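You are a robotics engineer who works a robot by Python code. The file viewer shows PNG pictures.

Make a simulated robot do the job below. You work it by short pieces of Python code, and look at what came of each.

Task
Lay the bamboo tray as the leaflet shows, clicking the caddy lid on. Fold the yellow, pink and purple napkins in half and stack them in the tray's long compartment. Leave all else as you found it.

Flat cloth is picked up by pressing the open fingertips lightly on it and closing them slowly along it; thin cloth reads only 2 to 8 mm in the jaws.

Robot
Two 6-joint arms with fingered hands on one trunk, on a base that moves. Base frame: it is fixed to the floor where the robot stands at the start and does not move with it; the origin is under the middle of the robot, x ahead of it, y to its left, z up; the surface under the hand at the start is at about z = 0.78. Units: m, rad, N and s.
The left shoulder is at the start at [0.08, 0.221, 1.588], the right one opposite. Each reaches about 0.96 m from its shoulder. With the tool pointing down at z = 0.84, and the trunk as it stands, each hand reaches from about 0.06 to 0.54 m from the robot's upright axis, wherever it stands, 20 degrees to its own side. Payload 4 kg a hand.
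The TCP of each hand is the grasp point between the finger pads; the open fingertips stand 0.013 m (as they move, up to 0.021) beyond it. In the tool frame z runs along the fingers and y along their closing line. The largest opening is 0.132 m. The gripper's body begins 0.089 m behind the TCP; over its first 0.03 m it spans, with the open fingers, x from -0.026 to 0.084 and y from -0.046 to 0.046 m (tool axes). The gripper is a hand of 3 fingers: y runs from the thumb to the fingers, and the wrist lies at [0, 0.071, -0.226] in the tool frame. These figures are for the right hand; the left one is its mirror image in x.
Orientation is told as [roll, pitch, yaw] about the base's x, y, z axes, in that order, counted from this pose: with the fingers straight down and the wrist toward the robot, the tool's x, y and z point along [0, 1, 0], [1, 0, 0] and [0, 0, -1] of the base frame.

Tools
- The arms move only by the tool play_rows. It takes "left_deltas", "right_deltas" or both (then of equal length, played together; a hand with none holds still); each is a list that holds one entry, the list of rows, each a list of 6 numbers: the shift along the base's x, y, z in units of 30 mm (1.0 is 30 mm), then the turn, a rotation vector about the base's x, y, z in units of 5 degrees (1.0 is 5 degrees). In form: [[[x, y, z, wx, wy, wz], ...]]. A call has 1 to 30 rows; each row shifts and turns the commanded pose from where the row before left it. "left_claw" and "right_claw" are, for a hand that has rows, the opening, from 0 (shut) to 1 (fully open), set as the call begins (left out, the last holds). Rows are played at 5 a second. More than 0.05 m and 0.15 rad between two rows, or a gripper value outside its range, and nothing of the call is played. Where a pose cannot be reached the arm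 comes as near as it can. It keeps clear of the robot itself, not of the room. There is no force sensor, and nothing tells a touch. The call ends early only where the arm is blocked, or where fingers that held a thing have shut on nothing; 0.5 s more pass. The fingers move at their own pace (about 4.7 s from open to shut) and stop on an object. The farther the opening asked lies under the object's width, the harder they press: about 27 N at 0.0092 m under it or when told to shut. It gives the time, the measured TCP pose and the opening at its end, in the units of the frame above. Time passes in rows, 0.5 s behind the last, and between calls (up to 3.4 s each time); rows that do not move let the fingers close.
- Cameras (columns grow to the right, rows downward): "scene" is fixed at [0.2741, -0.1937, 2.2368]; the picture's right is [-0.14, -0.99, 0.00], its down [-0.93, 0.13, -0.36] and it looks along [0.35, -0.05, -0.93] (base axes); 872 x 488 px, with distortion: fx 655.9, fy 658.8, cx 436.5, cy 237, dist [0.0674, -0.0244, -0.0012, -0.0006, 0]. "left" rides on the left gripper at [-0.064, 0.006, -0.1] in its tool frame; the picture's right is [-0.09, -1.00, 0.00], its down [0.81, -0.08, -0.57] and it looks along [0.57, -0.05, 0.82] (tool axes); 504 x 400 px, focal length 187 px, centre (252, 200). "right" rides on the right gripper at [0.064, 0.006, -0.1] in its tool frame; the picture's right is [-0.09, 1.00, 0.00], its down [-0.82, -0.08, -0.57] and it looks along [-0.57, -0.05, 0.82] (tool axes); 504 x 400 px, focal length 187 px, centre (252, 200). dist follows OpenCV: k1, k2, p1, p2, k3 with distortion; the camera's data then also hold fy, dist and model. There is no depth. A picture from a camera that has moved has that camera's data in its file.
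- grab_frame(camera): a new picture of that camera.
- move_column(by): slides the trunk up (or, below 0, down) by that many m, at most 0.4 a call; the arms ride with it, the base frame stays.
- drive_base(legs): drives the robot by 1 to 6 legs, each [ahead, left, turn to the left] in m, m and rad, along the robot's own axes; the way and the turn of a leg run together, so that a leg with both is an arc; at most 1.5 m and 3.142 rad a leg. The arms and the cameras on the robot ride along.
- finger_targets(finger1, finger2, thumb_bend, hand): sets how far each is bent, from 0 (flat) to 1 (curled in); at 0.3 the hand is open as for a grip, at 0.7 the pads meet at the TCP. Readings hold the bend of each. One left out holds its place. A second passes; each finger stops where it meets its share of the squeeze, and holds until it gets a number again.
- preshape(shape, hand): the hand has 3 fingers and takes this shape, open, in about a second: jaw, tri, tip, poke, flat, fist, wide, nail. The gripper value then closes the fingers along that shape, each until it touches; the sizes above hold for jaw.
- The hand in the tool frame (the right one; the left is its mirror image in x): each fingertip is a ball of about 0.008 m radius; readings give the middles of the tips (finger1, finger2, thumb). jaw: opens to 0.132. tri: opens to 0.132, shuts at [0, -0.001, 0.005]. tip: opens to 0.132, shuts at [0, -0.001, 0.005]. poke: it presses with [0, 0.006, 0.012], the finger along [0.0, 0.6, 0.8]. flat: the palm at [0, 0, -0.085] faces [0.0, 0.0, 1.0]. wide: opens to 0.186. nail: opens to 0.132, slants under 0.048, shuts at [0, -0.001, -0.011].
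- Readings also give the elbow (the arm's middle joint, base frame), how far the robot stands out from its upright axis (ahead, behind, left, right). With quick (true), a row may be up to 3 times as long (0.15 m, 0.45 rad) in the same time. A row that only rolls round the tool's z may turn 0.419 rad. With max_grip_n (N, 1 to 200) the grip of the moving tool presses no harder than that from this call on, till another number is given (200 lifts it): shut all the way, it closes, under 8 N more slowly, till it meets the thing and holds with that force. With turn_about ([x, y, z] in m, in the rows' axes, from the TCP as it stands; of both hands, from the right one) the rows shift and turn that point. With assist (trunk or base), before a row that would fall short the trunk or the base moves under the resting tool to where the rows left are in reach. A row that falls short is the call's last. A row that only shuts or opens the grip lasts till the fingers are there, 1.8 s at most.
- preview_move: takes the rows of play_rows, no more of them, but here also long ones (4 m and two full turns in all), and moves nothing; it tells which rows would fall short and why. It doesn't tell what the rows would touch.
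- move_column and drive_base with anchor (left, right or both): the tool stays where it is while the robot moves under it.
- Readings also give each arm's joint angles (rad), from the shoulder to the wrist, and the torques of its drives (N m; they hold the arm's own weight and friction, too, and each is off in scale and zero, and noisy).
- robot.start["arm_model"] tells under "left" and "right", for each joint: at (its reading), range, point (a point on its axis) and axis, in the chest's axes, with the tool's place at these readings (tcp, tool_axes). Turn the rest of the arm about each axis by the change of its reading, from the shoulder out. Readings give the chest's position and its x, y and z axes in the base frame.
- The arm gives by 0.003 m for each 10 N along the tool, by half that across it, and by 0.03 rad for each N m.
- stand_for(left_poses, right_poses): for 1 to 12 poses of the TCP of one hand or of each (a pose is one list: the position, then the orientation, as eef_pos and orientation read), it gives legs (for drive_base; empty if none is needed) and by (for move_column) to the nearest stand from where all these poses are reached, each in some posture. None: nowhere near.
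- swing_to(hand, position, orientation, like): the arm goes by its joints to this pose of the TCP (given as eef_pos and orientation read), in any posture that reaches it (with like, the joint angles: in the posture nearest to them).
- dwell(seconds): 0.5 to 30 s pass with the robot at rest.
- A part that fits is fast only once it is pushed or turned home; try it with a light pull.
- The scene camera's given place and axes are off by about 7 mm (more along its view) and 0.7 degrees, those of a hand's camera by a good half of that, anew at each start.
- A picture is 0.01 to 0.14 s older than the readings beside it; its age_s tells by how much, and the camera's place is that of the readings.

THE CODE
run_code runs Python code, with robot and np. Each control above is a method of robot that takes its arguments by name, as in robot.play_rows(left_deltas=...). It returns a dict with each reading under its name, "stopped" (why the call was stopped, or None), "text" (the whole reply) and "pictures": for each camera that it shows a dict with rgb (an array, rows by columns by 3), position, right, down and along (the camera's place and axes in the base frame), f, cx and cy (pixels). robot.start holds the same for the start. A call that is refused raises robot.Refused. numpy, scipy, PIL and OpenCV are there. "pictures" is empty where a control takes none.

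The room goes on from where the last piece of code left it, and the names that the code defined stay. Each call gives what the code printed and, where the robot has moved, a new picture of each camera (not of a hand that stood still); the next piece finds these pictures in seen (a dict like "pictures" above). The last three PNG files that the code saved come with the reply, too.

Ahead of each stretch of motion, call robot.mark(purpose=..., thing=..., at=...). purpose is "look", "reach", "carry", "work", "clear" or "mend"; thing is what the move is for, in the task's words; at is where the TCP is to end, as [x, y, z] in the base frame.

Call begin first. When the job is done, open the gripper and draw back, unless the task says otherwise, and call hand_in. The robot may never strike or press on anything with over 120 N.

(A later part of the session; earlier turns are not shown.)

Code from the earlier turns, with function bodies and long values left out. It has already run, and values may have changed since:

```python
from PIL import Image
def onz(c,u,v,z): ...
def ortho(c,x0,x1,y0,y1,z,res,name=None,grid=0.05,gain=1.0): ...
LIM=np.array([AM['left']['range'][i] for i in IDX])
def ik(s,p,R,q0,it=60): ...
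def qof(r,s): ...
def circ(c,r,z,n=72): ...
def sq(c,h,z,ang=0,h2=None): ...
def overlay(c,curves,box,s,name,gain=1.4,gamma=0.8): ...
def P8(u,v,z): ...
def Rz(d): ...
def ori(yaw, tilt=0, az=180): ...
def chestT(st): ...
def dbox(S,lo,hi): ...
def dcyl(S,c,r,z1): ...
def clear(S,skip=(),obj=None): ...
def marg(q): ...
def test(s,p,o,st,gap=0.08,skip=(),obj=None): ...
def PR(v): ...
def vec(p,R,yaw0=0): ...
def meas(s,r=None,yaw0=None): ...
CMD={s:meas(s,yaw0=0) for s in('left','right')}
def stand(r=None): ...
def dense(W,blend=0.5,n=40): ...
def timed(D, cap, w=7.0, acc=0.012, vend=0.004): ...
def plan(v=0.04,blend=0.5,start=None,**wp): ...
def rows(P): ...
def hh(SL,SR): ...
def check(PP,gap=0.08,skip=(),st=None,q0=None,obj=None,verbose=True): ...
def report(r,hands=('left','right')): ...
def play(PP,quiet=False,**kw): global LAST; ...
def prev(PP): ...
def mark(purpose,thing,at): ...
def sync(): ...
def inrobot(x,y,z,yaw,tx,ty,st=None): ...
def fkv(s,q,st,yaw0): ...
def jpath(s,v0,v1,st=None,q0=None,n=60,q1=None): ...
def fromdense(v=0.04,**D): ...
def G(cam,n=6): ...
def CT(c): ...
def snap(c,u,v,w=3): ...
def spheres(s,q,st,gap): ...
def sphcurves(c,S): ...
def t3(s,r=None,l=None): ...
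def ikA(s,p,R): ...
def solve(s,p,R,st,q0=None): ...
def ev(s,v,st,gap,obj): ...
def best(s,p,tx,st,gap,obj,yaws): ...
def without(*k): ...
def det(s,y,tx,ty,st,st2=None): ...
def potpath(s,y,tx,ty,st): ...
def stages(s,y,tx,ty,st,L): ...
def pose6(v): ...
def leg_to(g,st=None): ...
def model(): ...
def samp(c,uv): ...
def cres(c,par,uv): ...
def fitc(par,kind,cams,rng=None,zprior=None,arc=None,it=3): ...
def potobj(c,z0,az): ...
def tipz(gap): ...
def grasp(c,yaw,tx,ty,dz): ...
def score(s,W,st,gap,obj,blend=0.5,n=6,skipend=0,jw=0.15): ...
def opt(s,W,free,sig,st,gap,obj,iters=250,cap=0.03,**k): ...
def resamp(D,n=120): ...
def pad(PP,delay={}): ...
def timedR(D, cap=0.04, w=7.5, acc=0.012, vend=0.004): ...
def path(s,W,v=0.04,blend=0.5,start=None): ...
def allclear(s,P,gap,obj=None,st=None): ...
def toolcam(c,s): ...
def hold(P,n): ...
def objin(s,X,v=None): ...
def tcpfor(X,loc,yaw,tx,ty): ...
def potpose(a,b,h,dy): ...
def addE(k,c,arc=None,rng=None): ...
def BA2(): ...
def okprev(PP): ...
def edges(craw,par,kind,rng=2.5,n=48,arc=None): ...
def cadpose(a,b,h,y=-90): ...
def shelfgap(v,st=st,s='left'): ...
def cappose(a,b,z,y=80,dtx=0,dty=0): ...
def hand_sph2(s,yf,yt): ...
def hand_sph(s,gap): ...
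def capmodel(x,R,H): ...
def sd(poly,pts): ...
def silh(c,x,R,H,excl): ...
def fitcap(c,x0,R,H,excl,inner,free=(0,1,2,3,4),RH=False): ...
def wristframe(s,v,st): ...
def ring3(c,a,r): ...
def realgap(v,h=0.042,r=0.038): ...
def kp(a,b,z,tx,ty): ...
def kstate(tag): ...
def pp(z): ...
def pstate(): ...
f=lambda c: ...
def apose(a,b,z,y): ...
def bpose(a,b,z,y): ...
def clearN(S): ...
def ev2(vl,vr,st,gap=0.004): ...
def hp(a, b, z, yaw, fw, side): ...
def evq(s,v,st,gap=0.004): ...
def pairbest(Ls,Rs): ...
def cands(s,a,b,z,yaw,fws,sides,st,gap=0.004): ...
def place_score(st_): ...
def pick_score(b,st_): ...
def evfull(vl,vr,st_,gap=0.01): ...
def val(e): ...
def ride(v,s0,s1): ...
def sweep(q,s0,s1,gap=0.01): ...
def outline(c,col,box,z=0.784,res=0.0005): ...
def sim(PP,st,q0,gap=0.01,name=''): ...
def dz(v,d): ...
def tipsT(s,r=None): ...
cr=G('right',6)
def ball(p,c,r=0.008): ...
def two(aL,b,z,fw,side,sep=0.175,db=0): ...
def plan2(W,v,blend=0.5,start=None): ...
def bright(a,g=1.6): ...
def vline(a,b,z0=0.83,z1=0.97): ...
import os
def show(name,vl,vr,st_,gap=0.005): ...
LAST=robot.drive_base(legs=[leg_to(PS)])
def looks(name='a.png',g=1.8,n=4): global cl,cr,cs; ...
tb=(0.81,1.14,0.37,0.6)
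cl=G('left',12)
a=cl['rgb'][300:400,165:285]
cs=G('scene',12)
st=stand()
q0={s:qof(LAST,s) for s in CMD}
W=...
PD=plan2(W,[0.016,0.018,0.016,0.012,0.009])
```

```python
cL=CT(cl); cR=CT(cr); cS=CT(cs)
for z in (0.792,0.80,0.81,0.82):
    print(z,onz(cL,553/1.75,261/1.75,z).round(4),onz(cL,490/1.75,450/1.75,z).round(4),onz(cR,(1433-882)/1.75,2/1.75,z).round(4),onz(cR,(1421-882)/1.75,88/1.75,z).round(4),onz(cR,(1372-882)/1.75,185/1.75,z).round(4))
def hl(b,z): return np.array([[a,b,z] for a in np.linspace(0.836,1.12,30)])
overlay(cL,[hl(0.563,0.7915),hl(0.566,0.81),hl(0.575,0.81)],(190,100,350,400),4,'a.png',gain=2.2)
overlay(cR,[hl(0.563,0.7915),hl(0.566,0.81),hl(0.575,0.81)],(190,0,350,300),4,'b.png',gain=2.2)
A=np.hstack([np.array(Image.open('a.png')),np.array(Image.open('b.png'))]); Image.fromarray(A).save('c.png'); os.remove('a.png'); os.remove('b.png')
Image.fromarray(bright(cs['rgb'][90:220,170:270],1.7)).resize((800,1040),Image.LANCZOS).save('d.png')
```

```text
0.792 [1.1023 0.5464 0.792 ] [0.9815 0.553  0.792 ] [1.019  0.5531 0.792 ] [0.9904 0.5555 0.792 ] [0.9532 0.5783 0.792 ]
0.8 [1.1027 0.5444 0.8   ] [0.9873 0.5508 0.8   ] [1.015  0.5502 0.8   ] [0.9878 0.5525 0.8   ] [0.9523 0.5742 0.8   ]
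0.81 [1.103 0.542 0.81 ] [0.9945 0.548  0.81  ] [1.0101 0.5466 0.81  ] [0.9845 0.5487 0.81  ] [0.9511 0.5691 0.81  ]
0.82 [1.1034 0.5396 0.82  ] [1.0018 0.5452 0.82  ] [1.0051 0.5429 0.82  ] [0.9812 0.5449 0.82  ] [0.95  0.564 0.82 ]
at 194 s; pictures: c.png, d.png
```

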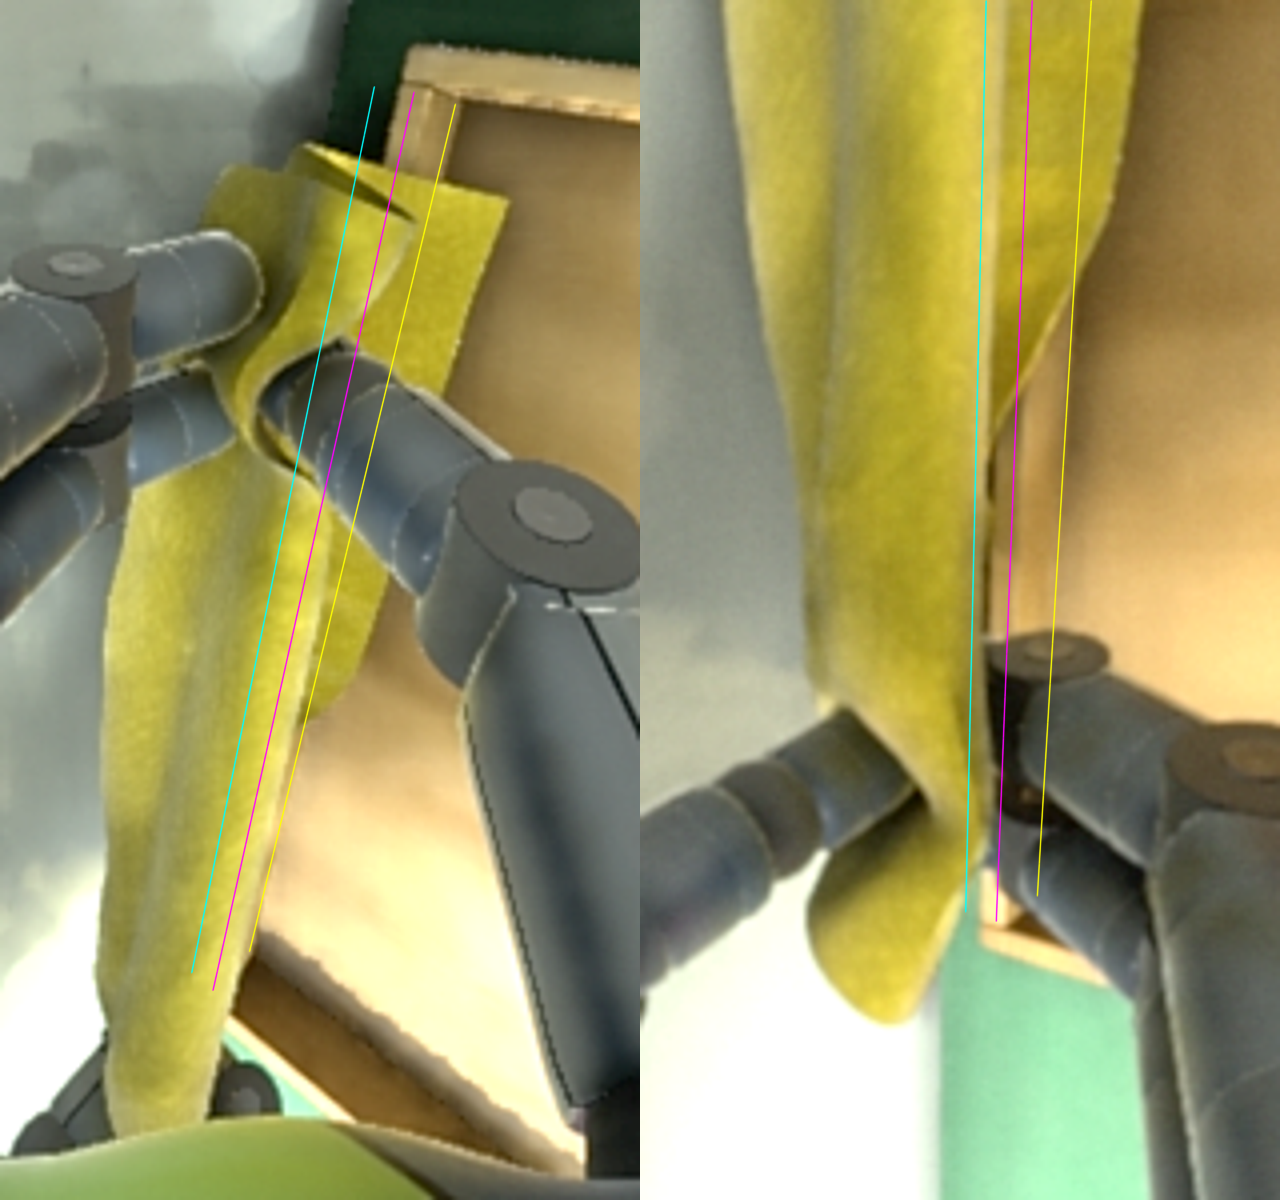

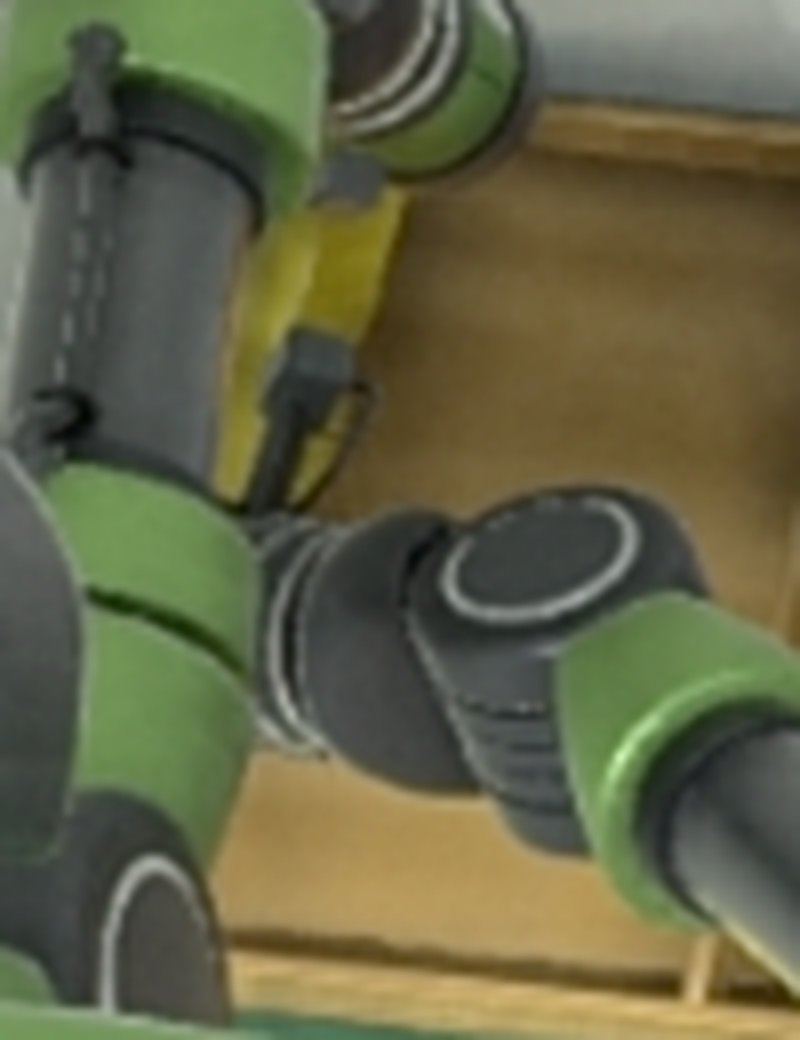

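```python
st=stand(); q0={s:qof(LAST,s) for s in CMD}
W=[two(1.074,0.55,0.869,15,33),two(1.074,0.52,0.870,15,29),two(1.074,0.493,0.863,15,23),two(1.074,0.472,0.844,15,17),two(1.074,0.461,0.823,15,13),two(1.074,0.458,0.812,15,12)]
PD=plan2(W,[0.008,0.011,0.011,0.011,0.01,0.008]); q=sim(PD,st,q0,0.005,'lay'); allclear('left',PD['left'],0.005); allclear('right',PD['right'],0.005)
if okprev(PD):
    mark('carry','yellow napkin',W[-1][0]); r=play(PD); looks(g=2.0,n=8)
    Image.fromarray(np.hstack([ortho(CT(c),*tb,0.795,0.0005,grid=0.05,gain=1.8) for c in (cl,cr,cs)])).save('c.png')
```

```text
lay rows 14 l clr 0.015 back@0 jm 0.71 err 0.0002 dq 0.05 | r clr 0.014 r1@14 jm 0.58 err 0.0002 dq 0.12 hh 0.029@0
left rows 14 jmarg 0.71 {'tray': 0.008, 'back': 0.015, 'top': 0.015, 'leftwall': 0.017, 'pot': 0.047}
right rows 14 jmarg 0.58 {'tray': 0.004, 'top': 0.011, 'r1': 0.013, 'leftwall': 0.018}
left T [  1.0729   0.4576   0.8123  89.8345 -15.1809 -12.2347] d [-0.0011 -0.0004  0.0003 -0.1655 -0.1809 -0.2347] gap 0.0016 q [ 0.06  0.5   0.77  0.57 -1.17  1.12]
right T [  0.8987   0.4581   0.8119 -90.0046  15.0681  12.2325] d [-0.0003  0.0001 -0.0001 -0.0046  0.0681  0.2325] gap 0.0036 q [-0.79  0.41  0.83  0.86 -0.5   1.74]
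t 196.9 stopped None stand [0.431 0.175 5.074 1.49 ]
at 197 s; pictures: scene, right, left, a.png, c.png
```

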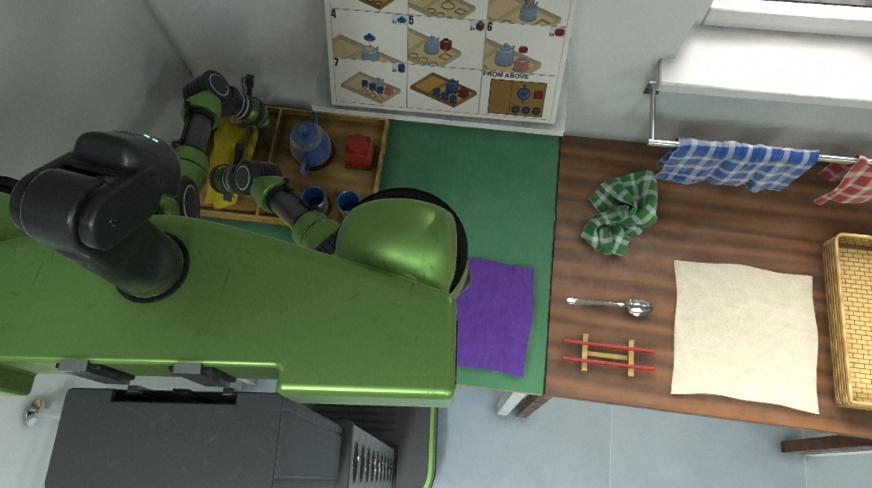

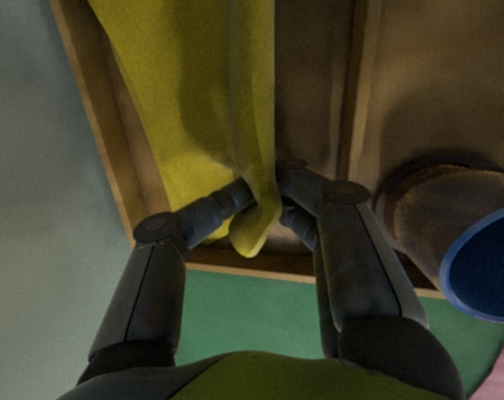

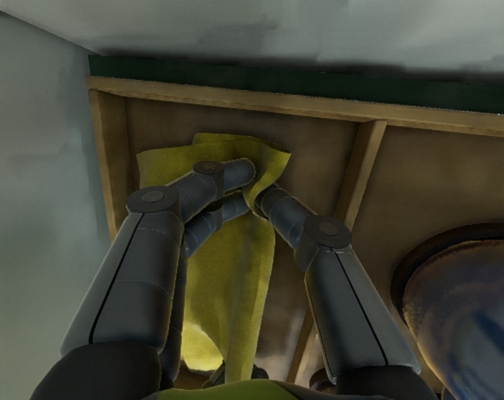

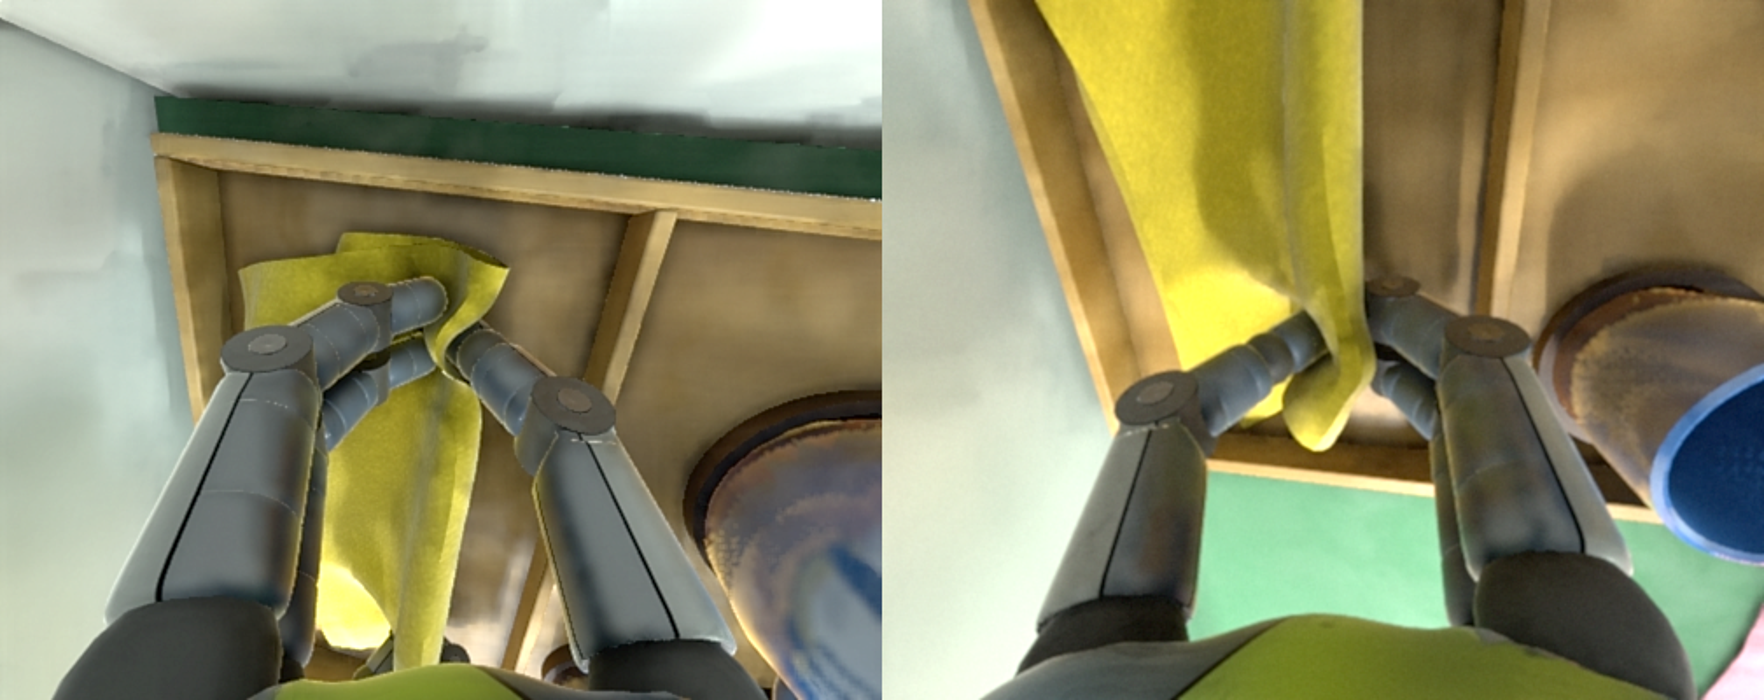

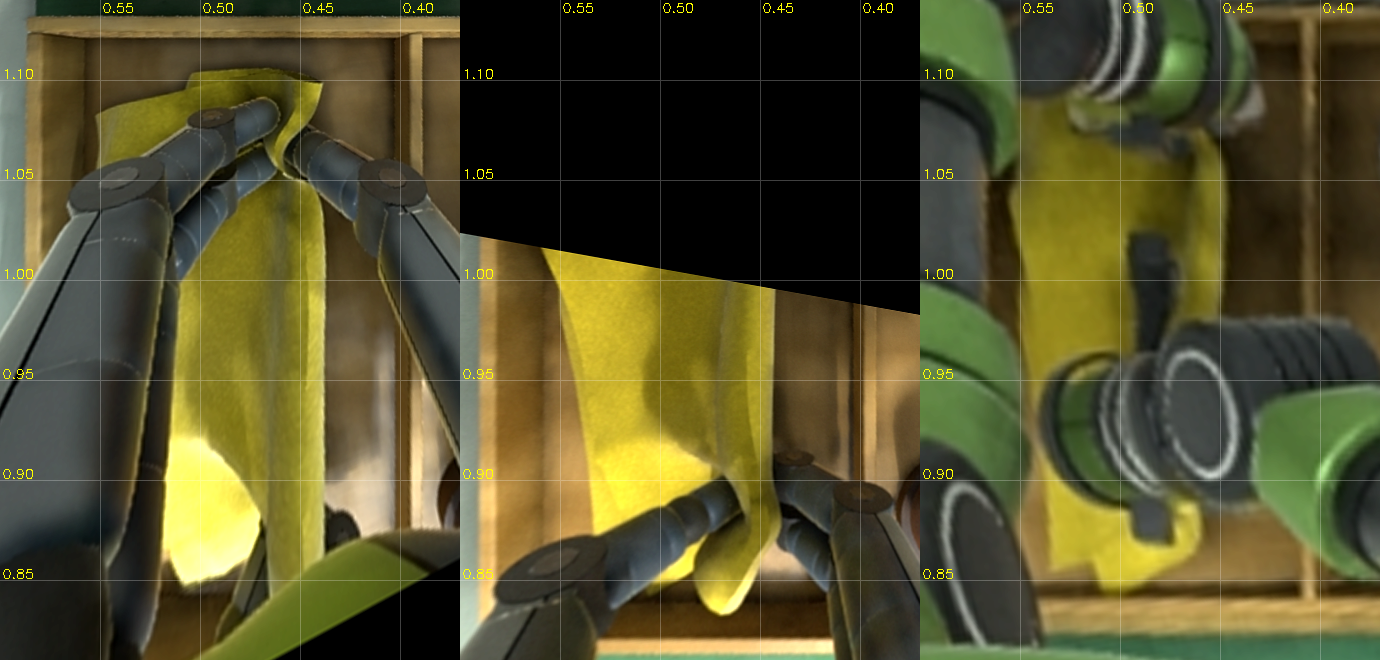

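```python
Image.fromarray(bright(cl['rgb'][105:215,120:310],2.2)).resize((1710,990),Image.LANCZOS).save('a.png')
Image.fromarray(bright(cs['rgb'][105:220,190:280],1.5)).resize((900,1150),Image.LANCZOS).save('c.png')
st=stand()
for (b,z,fw,sl,sr) in [(0.566,0.90,15,45,40),(0.568,0.90,15,50,45),(0.568,0.90,15,55,45),(0.57,0.90,15,60,50),(0.568,0.87,15,50,45),(0.568,0.87,15,55,50),(0.52,0.865,15,50,35),(0.49,0.85,15,45,28),(0.47,0.835,15,35,20),(0.458,0.815,15,25,12)]:
    vl=hp(1.074,b,z,90,fw,sl); vr=hp(0.899,b,z,-90,fw,sr)
    show((b,z,fw,sl,sr),vl,vr,st); print('   ',solve('left',*PR(vl),st)[0].round(2),solve('right',*PR(vr),st)[0].round(2))
print(LIM)
```

```text
(0.566, 0.9, 15, 45, 40) {'env': np.float64(0.012), 'jm': np.float64(0.67), 'hh': np.float64(0.027)}
left rows 0 jmarg 0.76 {'leftwall': 0.012, 'back': 0.014}
right rows 0 jmarg 0.67 {'leftwall': 0.013}
    [ 0.02  0.43  1.07 -0.06 -1.25  1.39] [-0.81  0.5   0.71  1.87 -0.57  0.89]
(0.568, 0.9, 15, 50, 45) {'env': np.float64(0.01), 'jm': np.float64(0.57), 'hh': np.float64(0.027)}
left rows 0 jmarg 0.79 {'leftwall': 0.01, 'back': 0.013}
right rows 0 jmarg 0.57 {'leftwall': 0.011}
    [-0.01  0.43  1.04 -0.16 -1.21  1.44] [-0.8   0.52  0.6   2.08 -0.66  0.68]
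(0.568, 0.9, 15, 55, 45) {'env': np.float64(0.01), 'jm': np.float64(0.57), 'hh': np.float64(0.028)}
left rows 0 jmarg 0.83 {'leftwall': 0.01, 'back': 0.012}
right rows 0 jmarg 0.57 {'leftwall': 0.011}
    [-0.04  0.44  0.99 -0.26 -1.18  1.51] [-0.8   0.52  0.6   2.08 -0.66  0.68]
(0.57, 0.9, 15, 60, 50) {'env': np.float64(0.009), 'jm': np.float64(0.38), 'hh': np.float64(0.029)}
left rows 0 jmarg 0.87 {'leftwall': 0.009, 'back': 0.012}
right rows 0 jmarg 0.38 {'leftwall': 0.01}
    [-0.07  0.46  0.92 -0.37 -1.14  1.58] [-0.78  0.59  0.41  2.26 -0.81  0.48]
(0.568, 0.87, 15, 50, 45) None
left rows 0 jmarg 0.86 {'leftwall': 0.01, 'back': 0.013, 'tray': 0.041}
right rows 0 jmarg -1.00 {'top': -0.054}
    [-0.01  0.46  0.9  -0.17 -1.11  1.46] [0. 0. 0. 0. 0. 0.]
(0.568, 0.87, 15, 55, 50) None
left rows 0 jmarg 0.80 {'leftwall': 0.01, 'back': 0.012, 'tray': 0.04}
right rows 0 jmarg -1.00 {'top': -0.054}
    [-0.04  0.48  0.83 -0.28 -1.07  1.54] [0. 0. 0. 0. 0. 0.]
(0.52, 0.865, 15, 50, 35) {'env': np.float64(0.013), 'jm': np.float64(0.75), 'hh': np.float64(0.03)}
left rows 0 jmarg 0.84 {'back': 0.013}
right rows 0 jmarg 0.75 {}
    [-0.1   0.46  0.88 -0.19 -1.11  1.56] [-0.77  0.42  0.78  1.71 -0.56  1.  ]
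(0.49, 0.85, 15, 45, 28) {'env': np.float64(0.014), 'jm': np.float64(0.82), 'hh': np.float64(0.025)}
left rows 0 jmarg 0.82 {'back': 0.014, 'tray': 0.033, 'lid': 0.041, 'strainer': 0.048, 'top': 0.049, 'collar': 0.05}
right rows 0 jmarg 0.85 {'tray': 0.04, 'r1': 0.042, 'top': 0.047}
    [-0.13  0.47  0.86 -0.1  -1.09  1.56] [-0.76  0.36  0.89  1.4  -0.53  1.28]
(0.47, 0.835, 15, 35, 20) {'env': np.float64(0.015), 'jm': np.float64(0.83), 'hh': np.float64(0.024)}
left rows 0 jmarg 0.83 {'back': 0.015, 'tray': 0.025, 'top': 0.035, 'lid': 0.037, 'strainer': 0.041, 'collar': 0.044, 'pot3': 0.044, 'pot2': 0.048, 'knob': 0.05}
right rows 0 jmarg 0.88 {'r1': 0.024, 'tray': 0.026, 'top': 0.033}
    [-0.09  0.46  0.87  0.1  -1.09  1.45] [-0.77  0.36  0.92  1.08 -0.52  1.56]
(0.458, 0.815, 15, 25, 12) {'env': np.float64(0.013), 'jm': np.float64(0.76), 'hh': np.float64(0.026)}
left rows 0 jmarg 0.76 {'tray': 0.009, 'back': 0.015, 'top': 0.016, 'lid': 0.037, 'strainer': 0.039, 'pot': 0.041, 'pot3': 0.042, 'collar': 0.043, 'pot2': 0.044}
right rows 0 jmarg 0.81 {'tray': 0.007, 'r1': 0.013, 'top': 0.014}
    [-0.04  0.48  0.8   0.31 -1.08  1.31] [-0.79  0.4   0.84  0.84 -0.51  1.76]
[[-1.8675  1.8675]
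 [-1.1519  2.1642]
 [ 0.0349  2.5656]
 [-2.8623  2.8623]
 [-2.0071  2.0071]
 [-3.002   3.002 ]]
at 197 s; pictures: a.png, c.png
```

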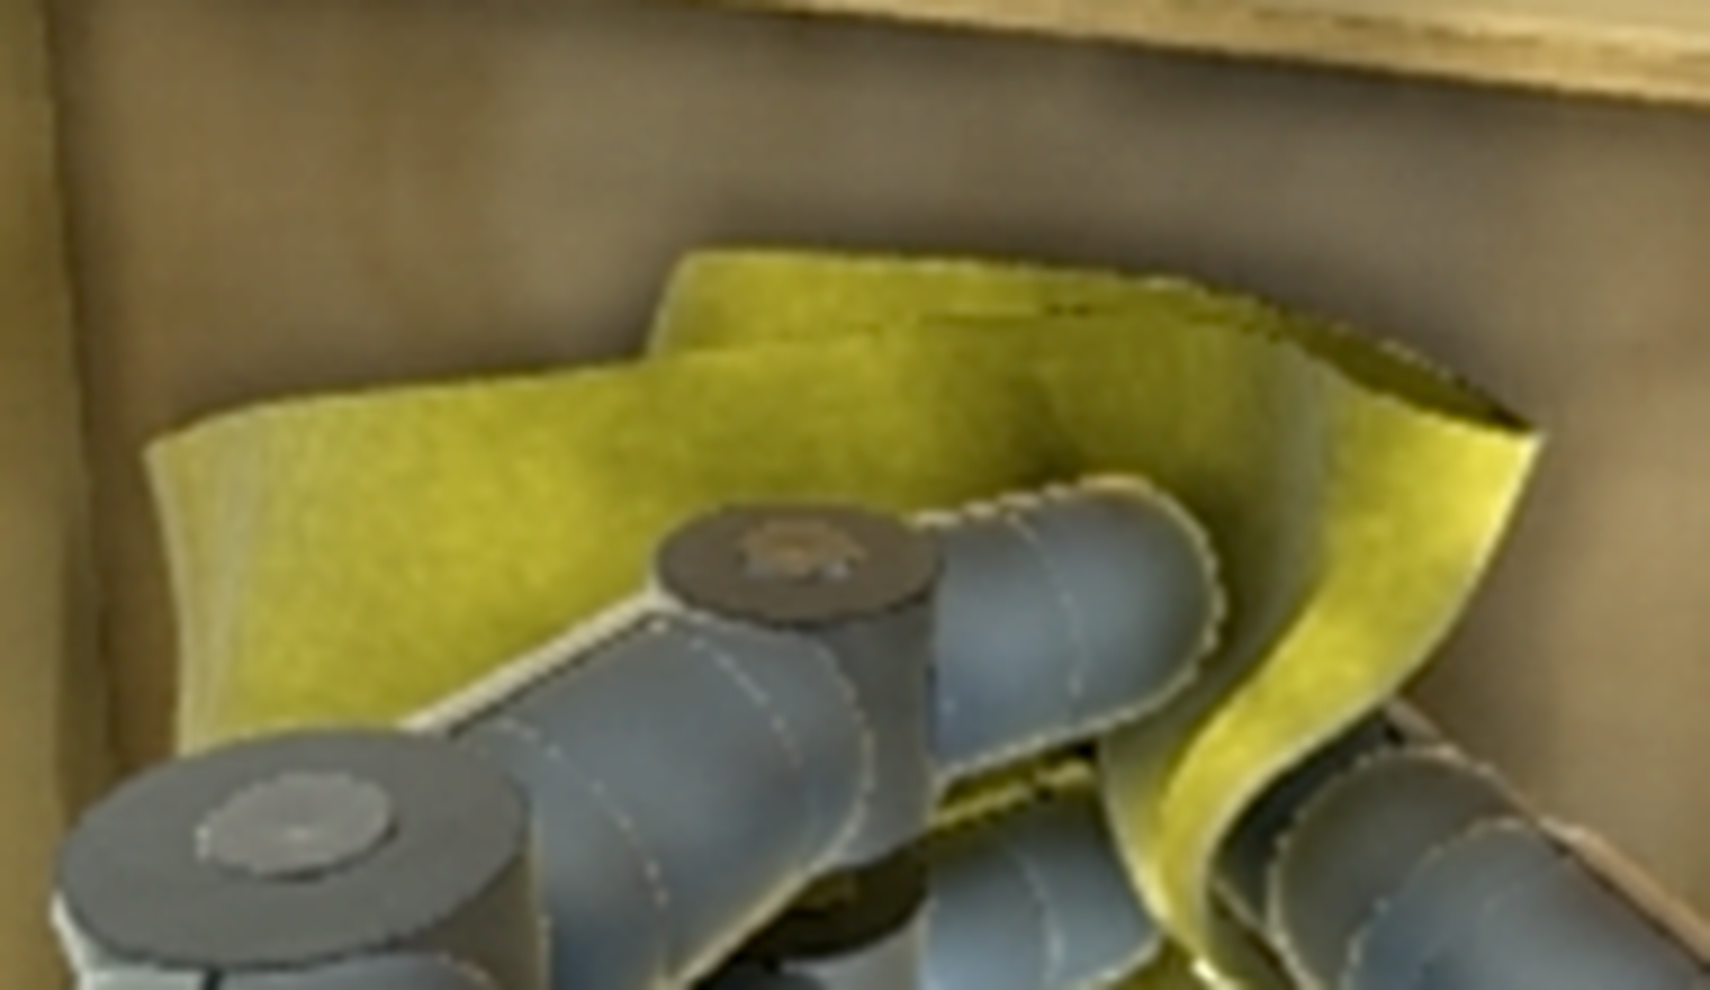

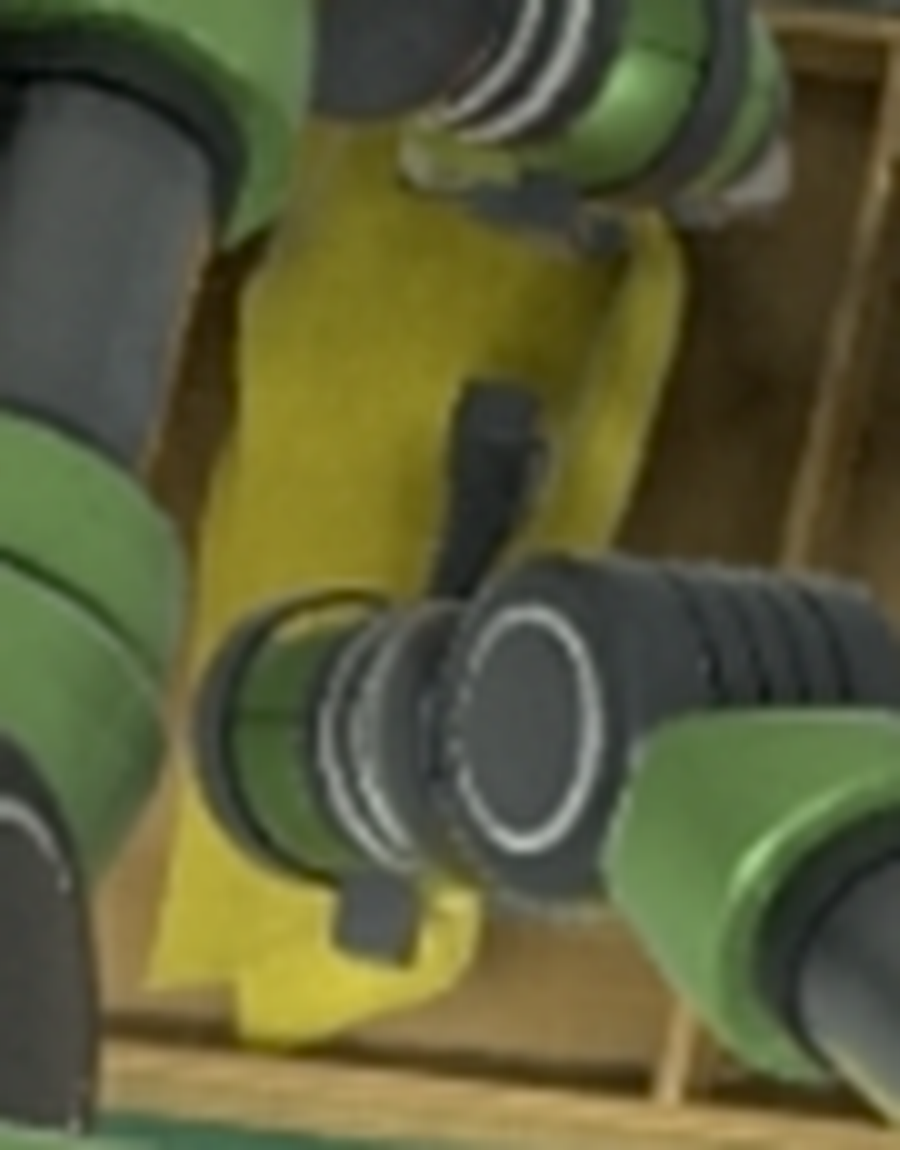

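```python
def two2(aL,bL,bR,z,fw,sl,sr,zR=None,sep=0.175): return hp(aL,bL,z,90,fw,sl),hp(aL-np.sqrt(sep**2-(bL-bR)**2),bR,z if zR is None else zR,-90,fw,sr)
st=stand(); q0={s:qof(LAST,s) for s in CMD}
W=[two2(1.073,0.464,0.463,0.848,15,27,18),two2(1.073,0.495,0.492,0.892,16,45,27),two2(1.073,0.545,0.537,0.91,17,57,33),two2(1.073,0.569,0.559,0.903,17,59,36),two2(1.073,0.569,0.559,0.868,17,59,36,0.871)]
PD=plan2(W,[0.016,0.018,0.016,0.012,0.009]); q=sim(PD,st,q0,0.005,'relay'); allclear('left',PD['left'],0.005); allclear('right',PD['right'],0.005)
if okprev(PD):
    mark('mend','yellow napkin',W[-1][0]); r=play(PD); looks(g=2.2,n=8)
    cL=CT(cl); cR=CT(cr)
    overlay(cL,[hl(0.563,0.7915),hl(0.566,0.81),hl(0.575,0.81)],(190,70,400,400),3,'a1.png',gain=2.2)
    overlay(cR,[hl(0.563,0.7915),hl(0.566,0.81),hl(0.575,0.81)],(170,0,380,330),3,'b1.png',gain=2.2)
    A=np.hstack([np.array(Image.open('a1.png')),np.array(Image.open('b1.png'))]); Image.fromarray(A).save('c.png'); os.remove('a1.png'); os.remove('b1.png')
```

```text
relay rows 22 l clr 0.009 leftwall@20 jm 0.71 err 0.0001 dq 0.06 | r clr 0.014 r1@0 jm 0.55 err 0.0002 dq 0.14 hh -0.010@16
left rows 22 jmarg 0.71 {'tray': 0.008, 'leftwall': 0.01, 'top': 0.015, 'back': 0.016, 'pot': 0.047}
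right rows 22 jmarg 0.55 {'tray': 0.004, 'top': 0.011, 'r1': 0.013, 'leftwall': 0.018}
right hand would fall short: row 11 (row 11: the arm would meet the other arm; short by 0.008 m and 0.017 rad; another posture of the arm reaches the last pose; with assist the robot looks for a place from which the rows are in reach)
left fingertips at the last pose, as now bent (base frame): [[1.194, 0.282, 0.875], [1.173, 0.292, 0.87], [1.185, 0.284, 0.861]]
right fingertips at the last pose, as now bent (base frame): [[1.022, 0.306, 0.867], [1.0, 0.314, 0.861], [1.01, 0.316, 0.873]]
at 197 s; pictures: scene
```

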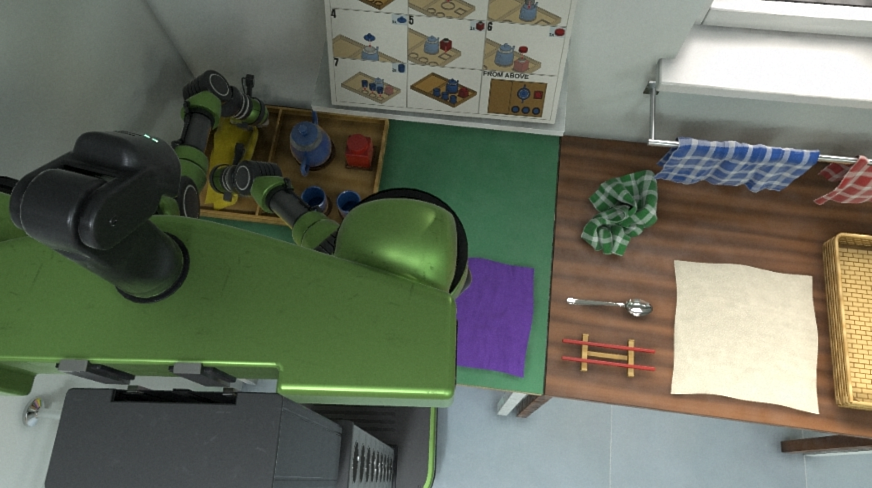

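```python
for z in (0.872,0.90):
  for sl in (48,54,60):
    for sr in (36,41,46):
        o=[]
        for fr in (8,15,24):
            vl=hp(1.073,0.568,z,90,16,sl); vr=hp(0.898,0.560,z+0.003,-90,fr,sr); e=evfull(vl,vr,st,0.005)
            o.append(None if e is None else (float(e['hh']),float(e['jm'])))
        print(z,sl,sr,o)
```

```text
0.872 48 36 [(0.012, 0.45), (0.022, 0.56), (0.038, 0.61)]
0.872 48 41 [(0.012, 0.29), (0.021, 0.46), (0.037, 0.52)]
0.872 48 46 [None, None, (0.037, 0.33)]
0.872 54 36 [(0.006, 0.45), (0.017, 0.56), (0.03, 0.61)]
0.872 54 41 [(0.013, 0.29), (0.023, 0.46), (0.039, 0.52)]
0.872 54 46 [None, None, (0.037, 0.33)]
0.872 60 36 [(-0.005, 0.45), (0.009, 0.56), (0.024, 0.61)]
0.872 60 41 [(0.012, 0.29), (0.021, 0.46), (0.039, 0.52)]
0.872 60 46 [None, None, (0.04, 0.33)]
0.9 48 36 [(0.01, 0.7), (0.016, 0.78), (0.024, 0.79)]
0.9 48 41 [(0.012, 0.65), (0.021, 0.72), (0.037, 0.76)]
0.9 48 46 [(0.015, 0.56), (0.023, 0.64), (0.037, 0.65)]
0.9 54 36 [(-0.004, 0.7), (0.005, 0.78), (0.016, 0.81)]
0.9 54 41 [(0.014, 0.65), (0.021, 0.72), (0.033, 0.76)]
0.9 54 46 [(0.012, 0.56), (0.021, 0.64), (0.037, 0.65)]
0.9 60 36 [(-0.016, 0.7), (-0.007, 0.78), (0.009, 0.81)]
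0.9 60 41 [(0.001, 0.65), (0.009, 0.72), (0.023, 0.76)]
0.9 60 46 [(0.015, 0.56), (0.025, 0.64), (0.04, 0.65)]
at 197 s; pictures: none, as the robot has not moved
```

```python
def two3(aL,bL,bR,z,fl,fr,sl,sr,zR=None,sep=0.175): return hp(aL,bL,z,90,fl,sl),hp(aL-np.sqrt(sep**2-(bL-bR)**2),bR,z if zR is None else zR,-90,fr,sr)
W=[two3(1.073,0.464,0.463,0.848,15,16,24,19),two3(1.073,0.495,0.492,0.892,16,18,41,32),two3(1.073,0.545,0.538,0.91,16,20,53,42),two3(1.073,0.569,0.561,0.903,16.5,20,56,43),two3(1.073,0.569,0.561,0.87,16.5,20,56,42,0.875)]
PD=plan2(W,[0.016,0.018,0.016,0.012,0.009]); q=sim(PD,st,q0,0.005,'relay'); allclear('left',PD['left'],0.005); allclear('right',PD['right'],0.005)
def wallview():
    cL=CT(cl); cR=CT(cr)
    overlay(cL,[hl(0.563,0.7915),hl(0.566,0.81),hl(0.575,0.81)],(190,70,400,400),3,'a1.png',gain=2.2)
    overlay(cR,[hl(0.563,0.7915),hl(0.566,0.81),hl(0.575,0.81)],(170,0,380,330),3,'b1.png',gain=2.2)
    A=np.hstack([np.array(Image.open('a1.png')),np.array(Image.open('b1.png'))]); Image.fromarray(A).save('c.png'); os.remove('a1.png'); os.remove('b1.png')
if okprev(PD):
    mark('mend','yellow napkin',W[-1][0]); r=play(PD); looks(g=2.2,n=8); wallview()
```

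```text
relay rows 20 l clr 0.009 leftwall@20 jm 0.71 err 0.0001 dq 0.06 | r clr 0.014 r1@0 jm 0.47 err 0.0001 dq 0.12 hh 0.028@8
left rows 20 jmarg 0.71 {'tray': 0.008, 'leftwall': 0.009, 'top': 0.015, 'back': 0.016, 'pot': 0.047}
right rows 20 jmarg 0.47 {'tray': 0.004, 'top': 0.011, 'r1': 0.013, 'leftwall': 0.018}
left T [  1.0712   0.5693   0.8703  90.1059 -16.5975 -56.0217] d [-0.0018  0.0003  0.0003  0.1059 -0.0975 -0.0217] gap 0.0016 q [-0.04  0.44  0.88 -0.3  -1.05  1.55]
right T [  0.897    0.5609   0.8752 -89.9218  20.0502  42.2837] d [-0.0012 -0.0001  0.0002  0.0782  0.0502  0.2837] gap 0.0036 q [-0.83  0.54  0.51  2.21 -0.63  0.46]
t 201.4 stopped None stand [0.431 0.175 5.074 1.49 ]
at 201 s; pictures: scene, right, left, a.png, c.png
```

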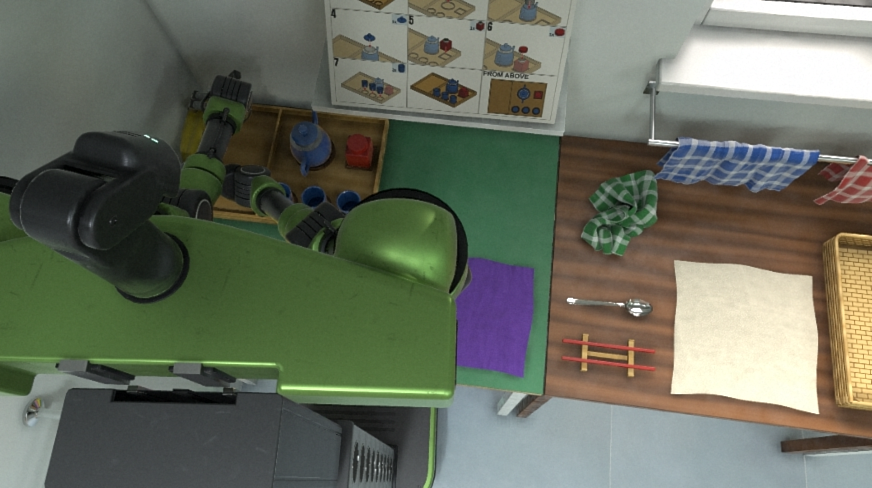

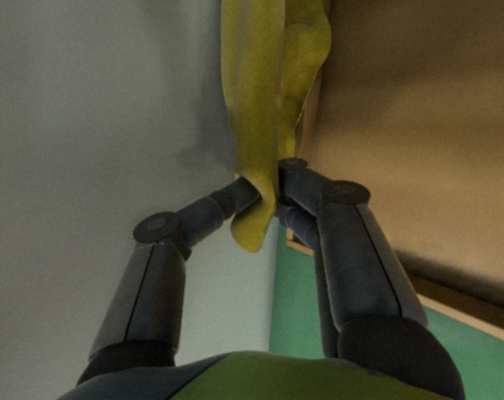

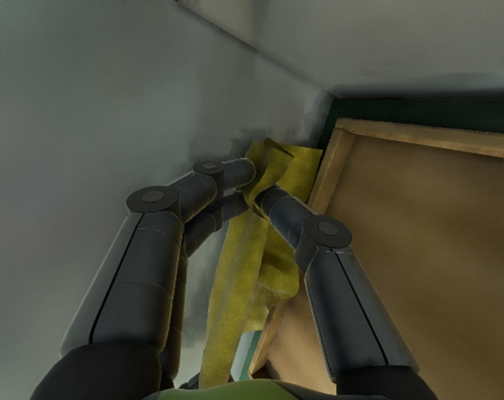

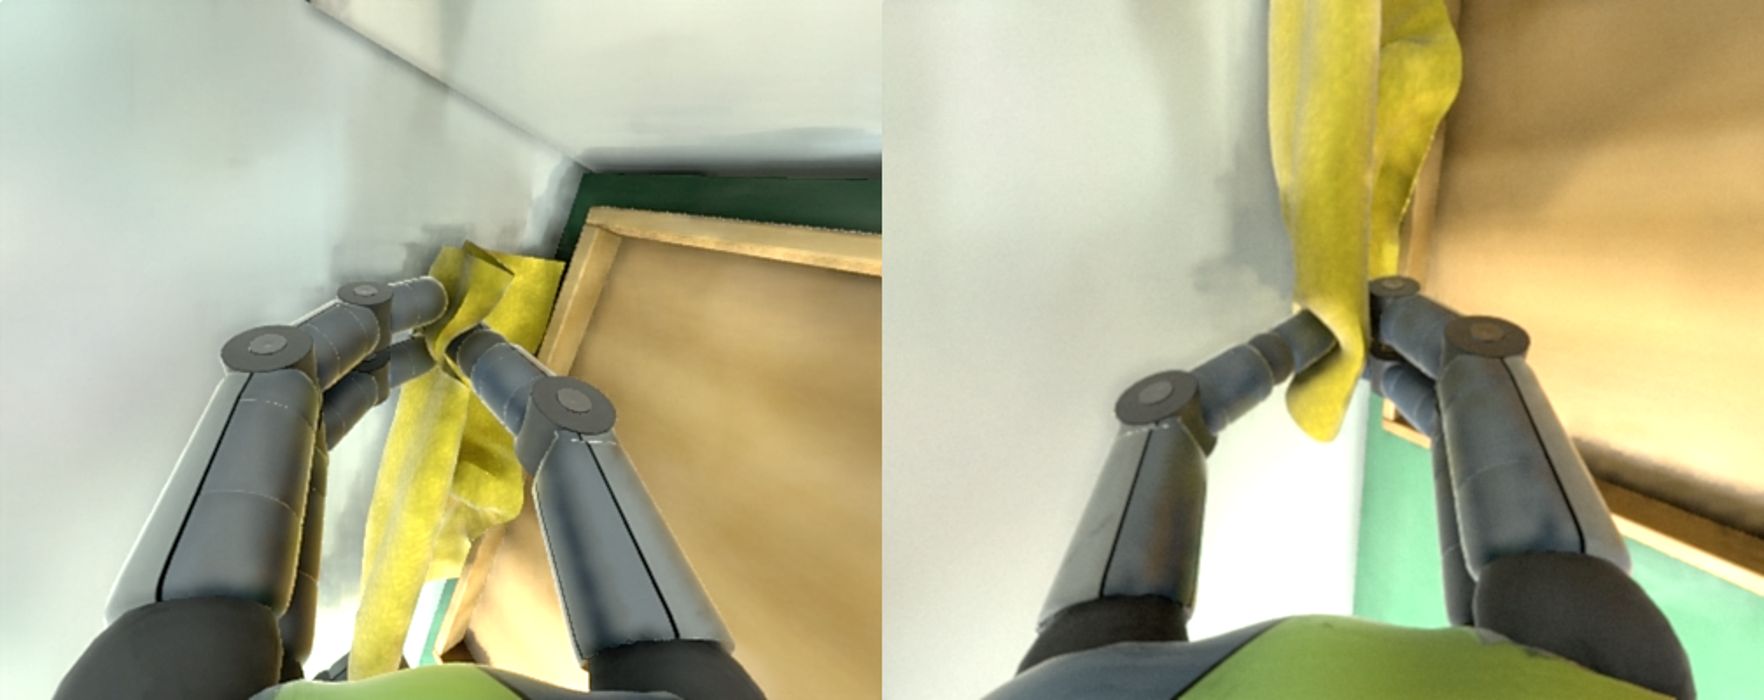

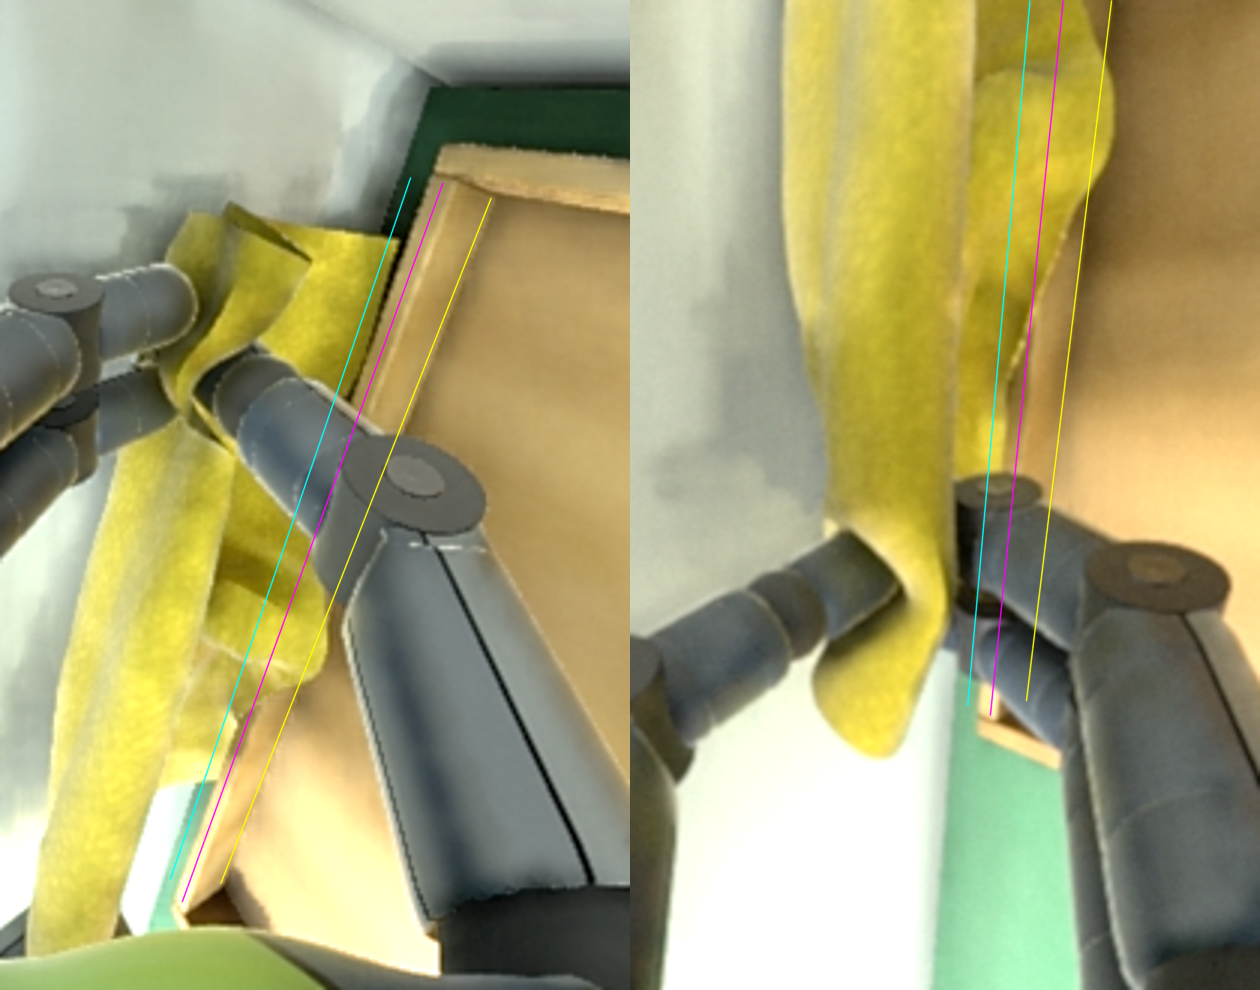

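```python
st=stand(); q0={s:qof(LAST,s) for s in CMD}
W=[two3(1.073,0.553,0.548,0.861,16.5,20,53,37,0.868),two3(1.073,0.522,0.52,0.852,16,19,47,32,0.856),two3(1.073,0.49,0.49,0.84,16,18,39,25),two3(1.073,0.47,0.47,0.828,15,16,30,18),two3(1.073,0.459,0.459,0.813,15,15,20,12)]
PD=plan2(W,[0.009,0.012,0.012,0.011,0.008]); q=sim(PD,st,q0,0.005,'lay'); allclear('left',PD['left'],0.005); allclear('right',PD['right'],0.005)
if okprev(PD):
    mark('carry','yellow napkin',W[-1][0]); r=play(PD); looks(g=2.0,n=8)
    Image.fromarray(np.hstack([ortho(CT(c),*tb,0.795,0.0005,grid=0.05,gain=1.8) for c in (cl,cr,cs)])).save('c.png')
```

```text
lay rows 22 l clr 0.009 leftwall@0 jm 0.76 err 0.0002 dq 0.04 | r clr 0.015 r1@22 jm 0.47 err 0.0002 dq 0.10 hh 0.026@22
left rows 22 jmarg 0.76 {'tray': 0.008, 'leftwall': 0.009, 'top': 0.015, 'back': 0.016, 'lid': 0.044, 'pot': 0.044, 'strainer': 0.046, 'pot2': 0.049, 'pot3': 0.05}
right rows 22 jmarg 0.47 {'tray': 0.005, 'top': 0.012, 'r1': 0.015, 'leftwall': 0.018}
left T [  1.0718   0.4593   0.8128  90.1282 -15.1712 -20.0699] d [-0.0012  0.0003 -0.0002  0.1282 -0.1712 -0.0699] gap 0.0016 q [ 0.    0.47  0.82  0.42 -1.11  1.24]
right T [  0.8974   0.4591   0.8133 -89.7939  15.0789  11.9427] d [-0.0006  0.0001  0.0003  0.2061  0.0789 -0.0573] gap 0.0032 q [-0.8   0.4   0.83  0.84 -0.5   1.75]
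t 206.3 stopped None stand [0.43  0.175 5.074 1.49 ]
at 206 s; pictures: scene, right, left, a.png, c.png
```

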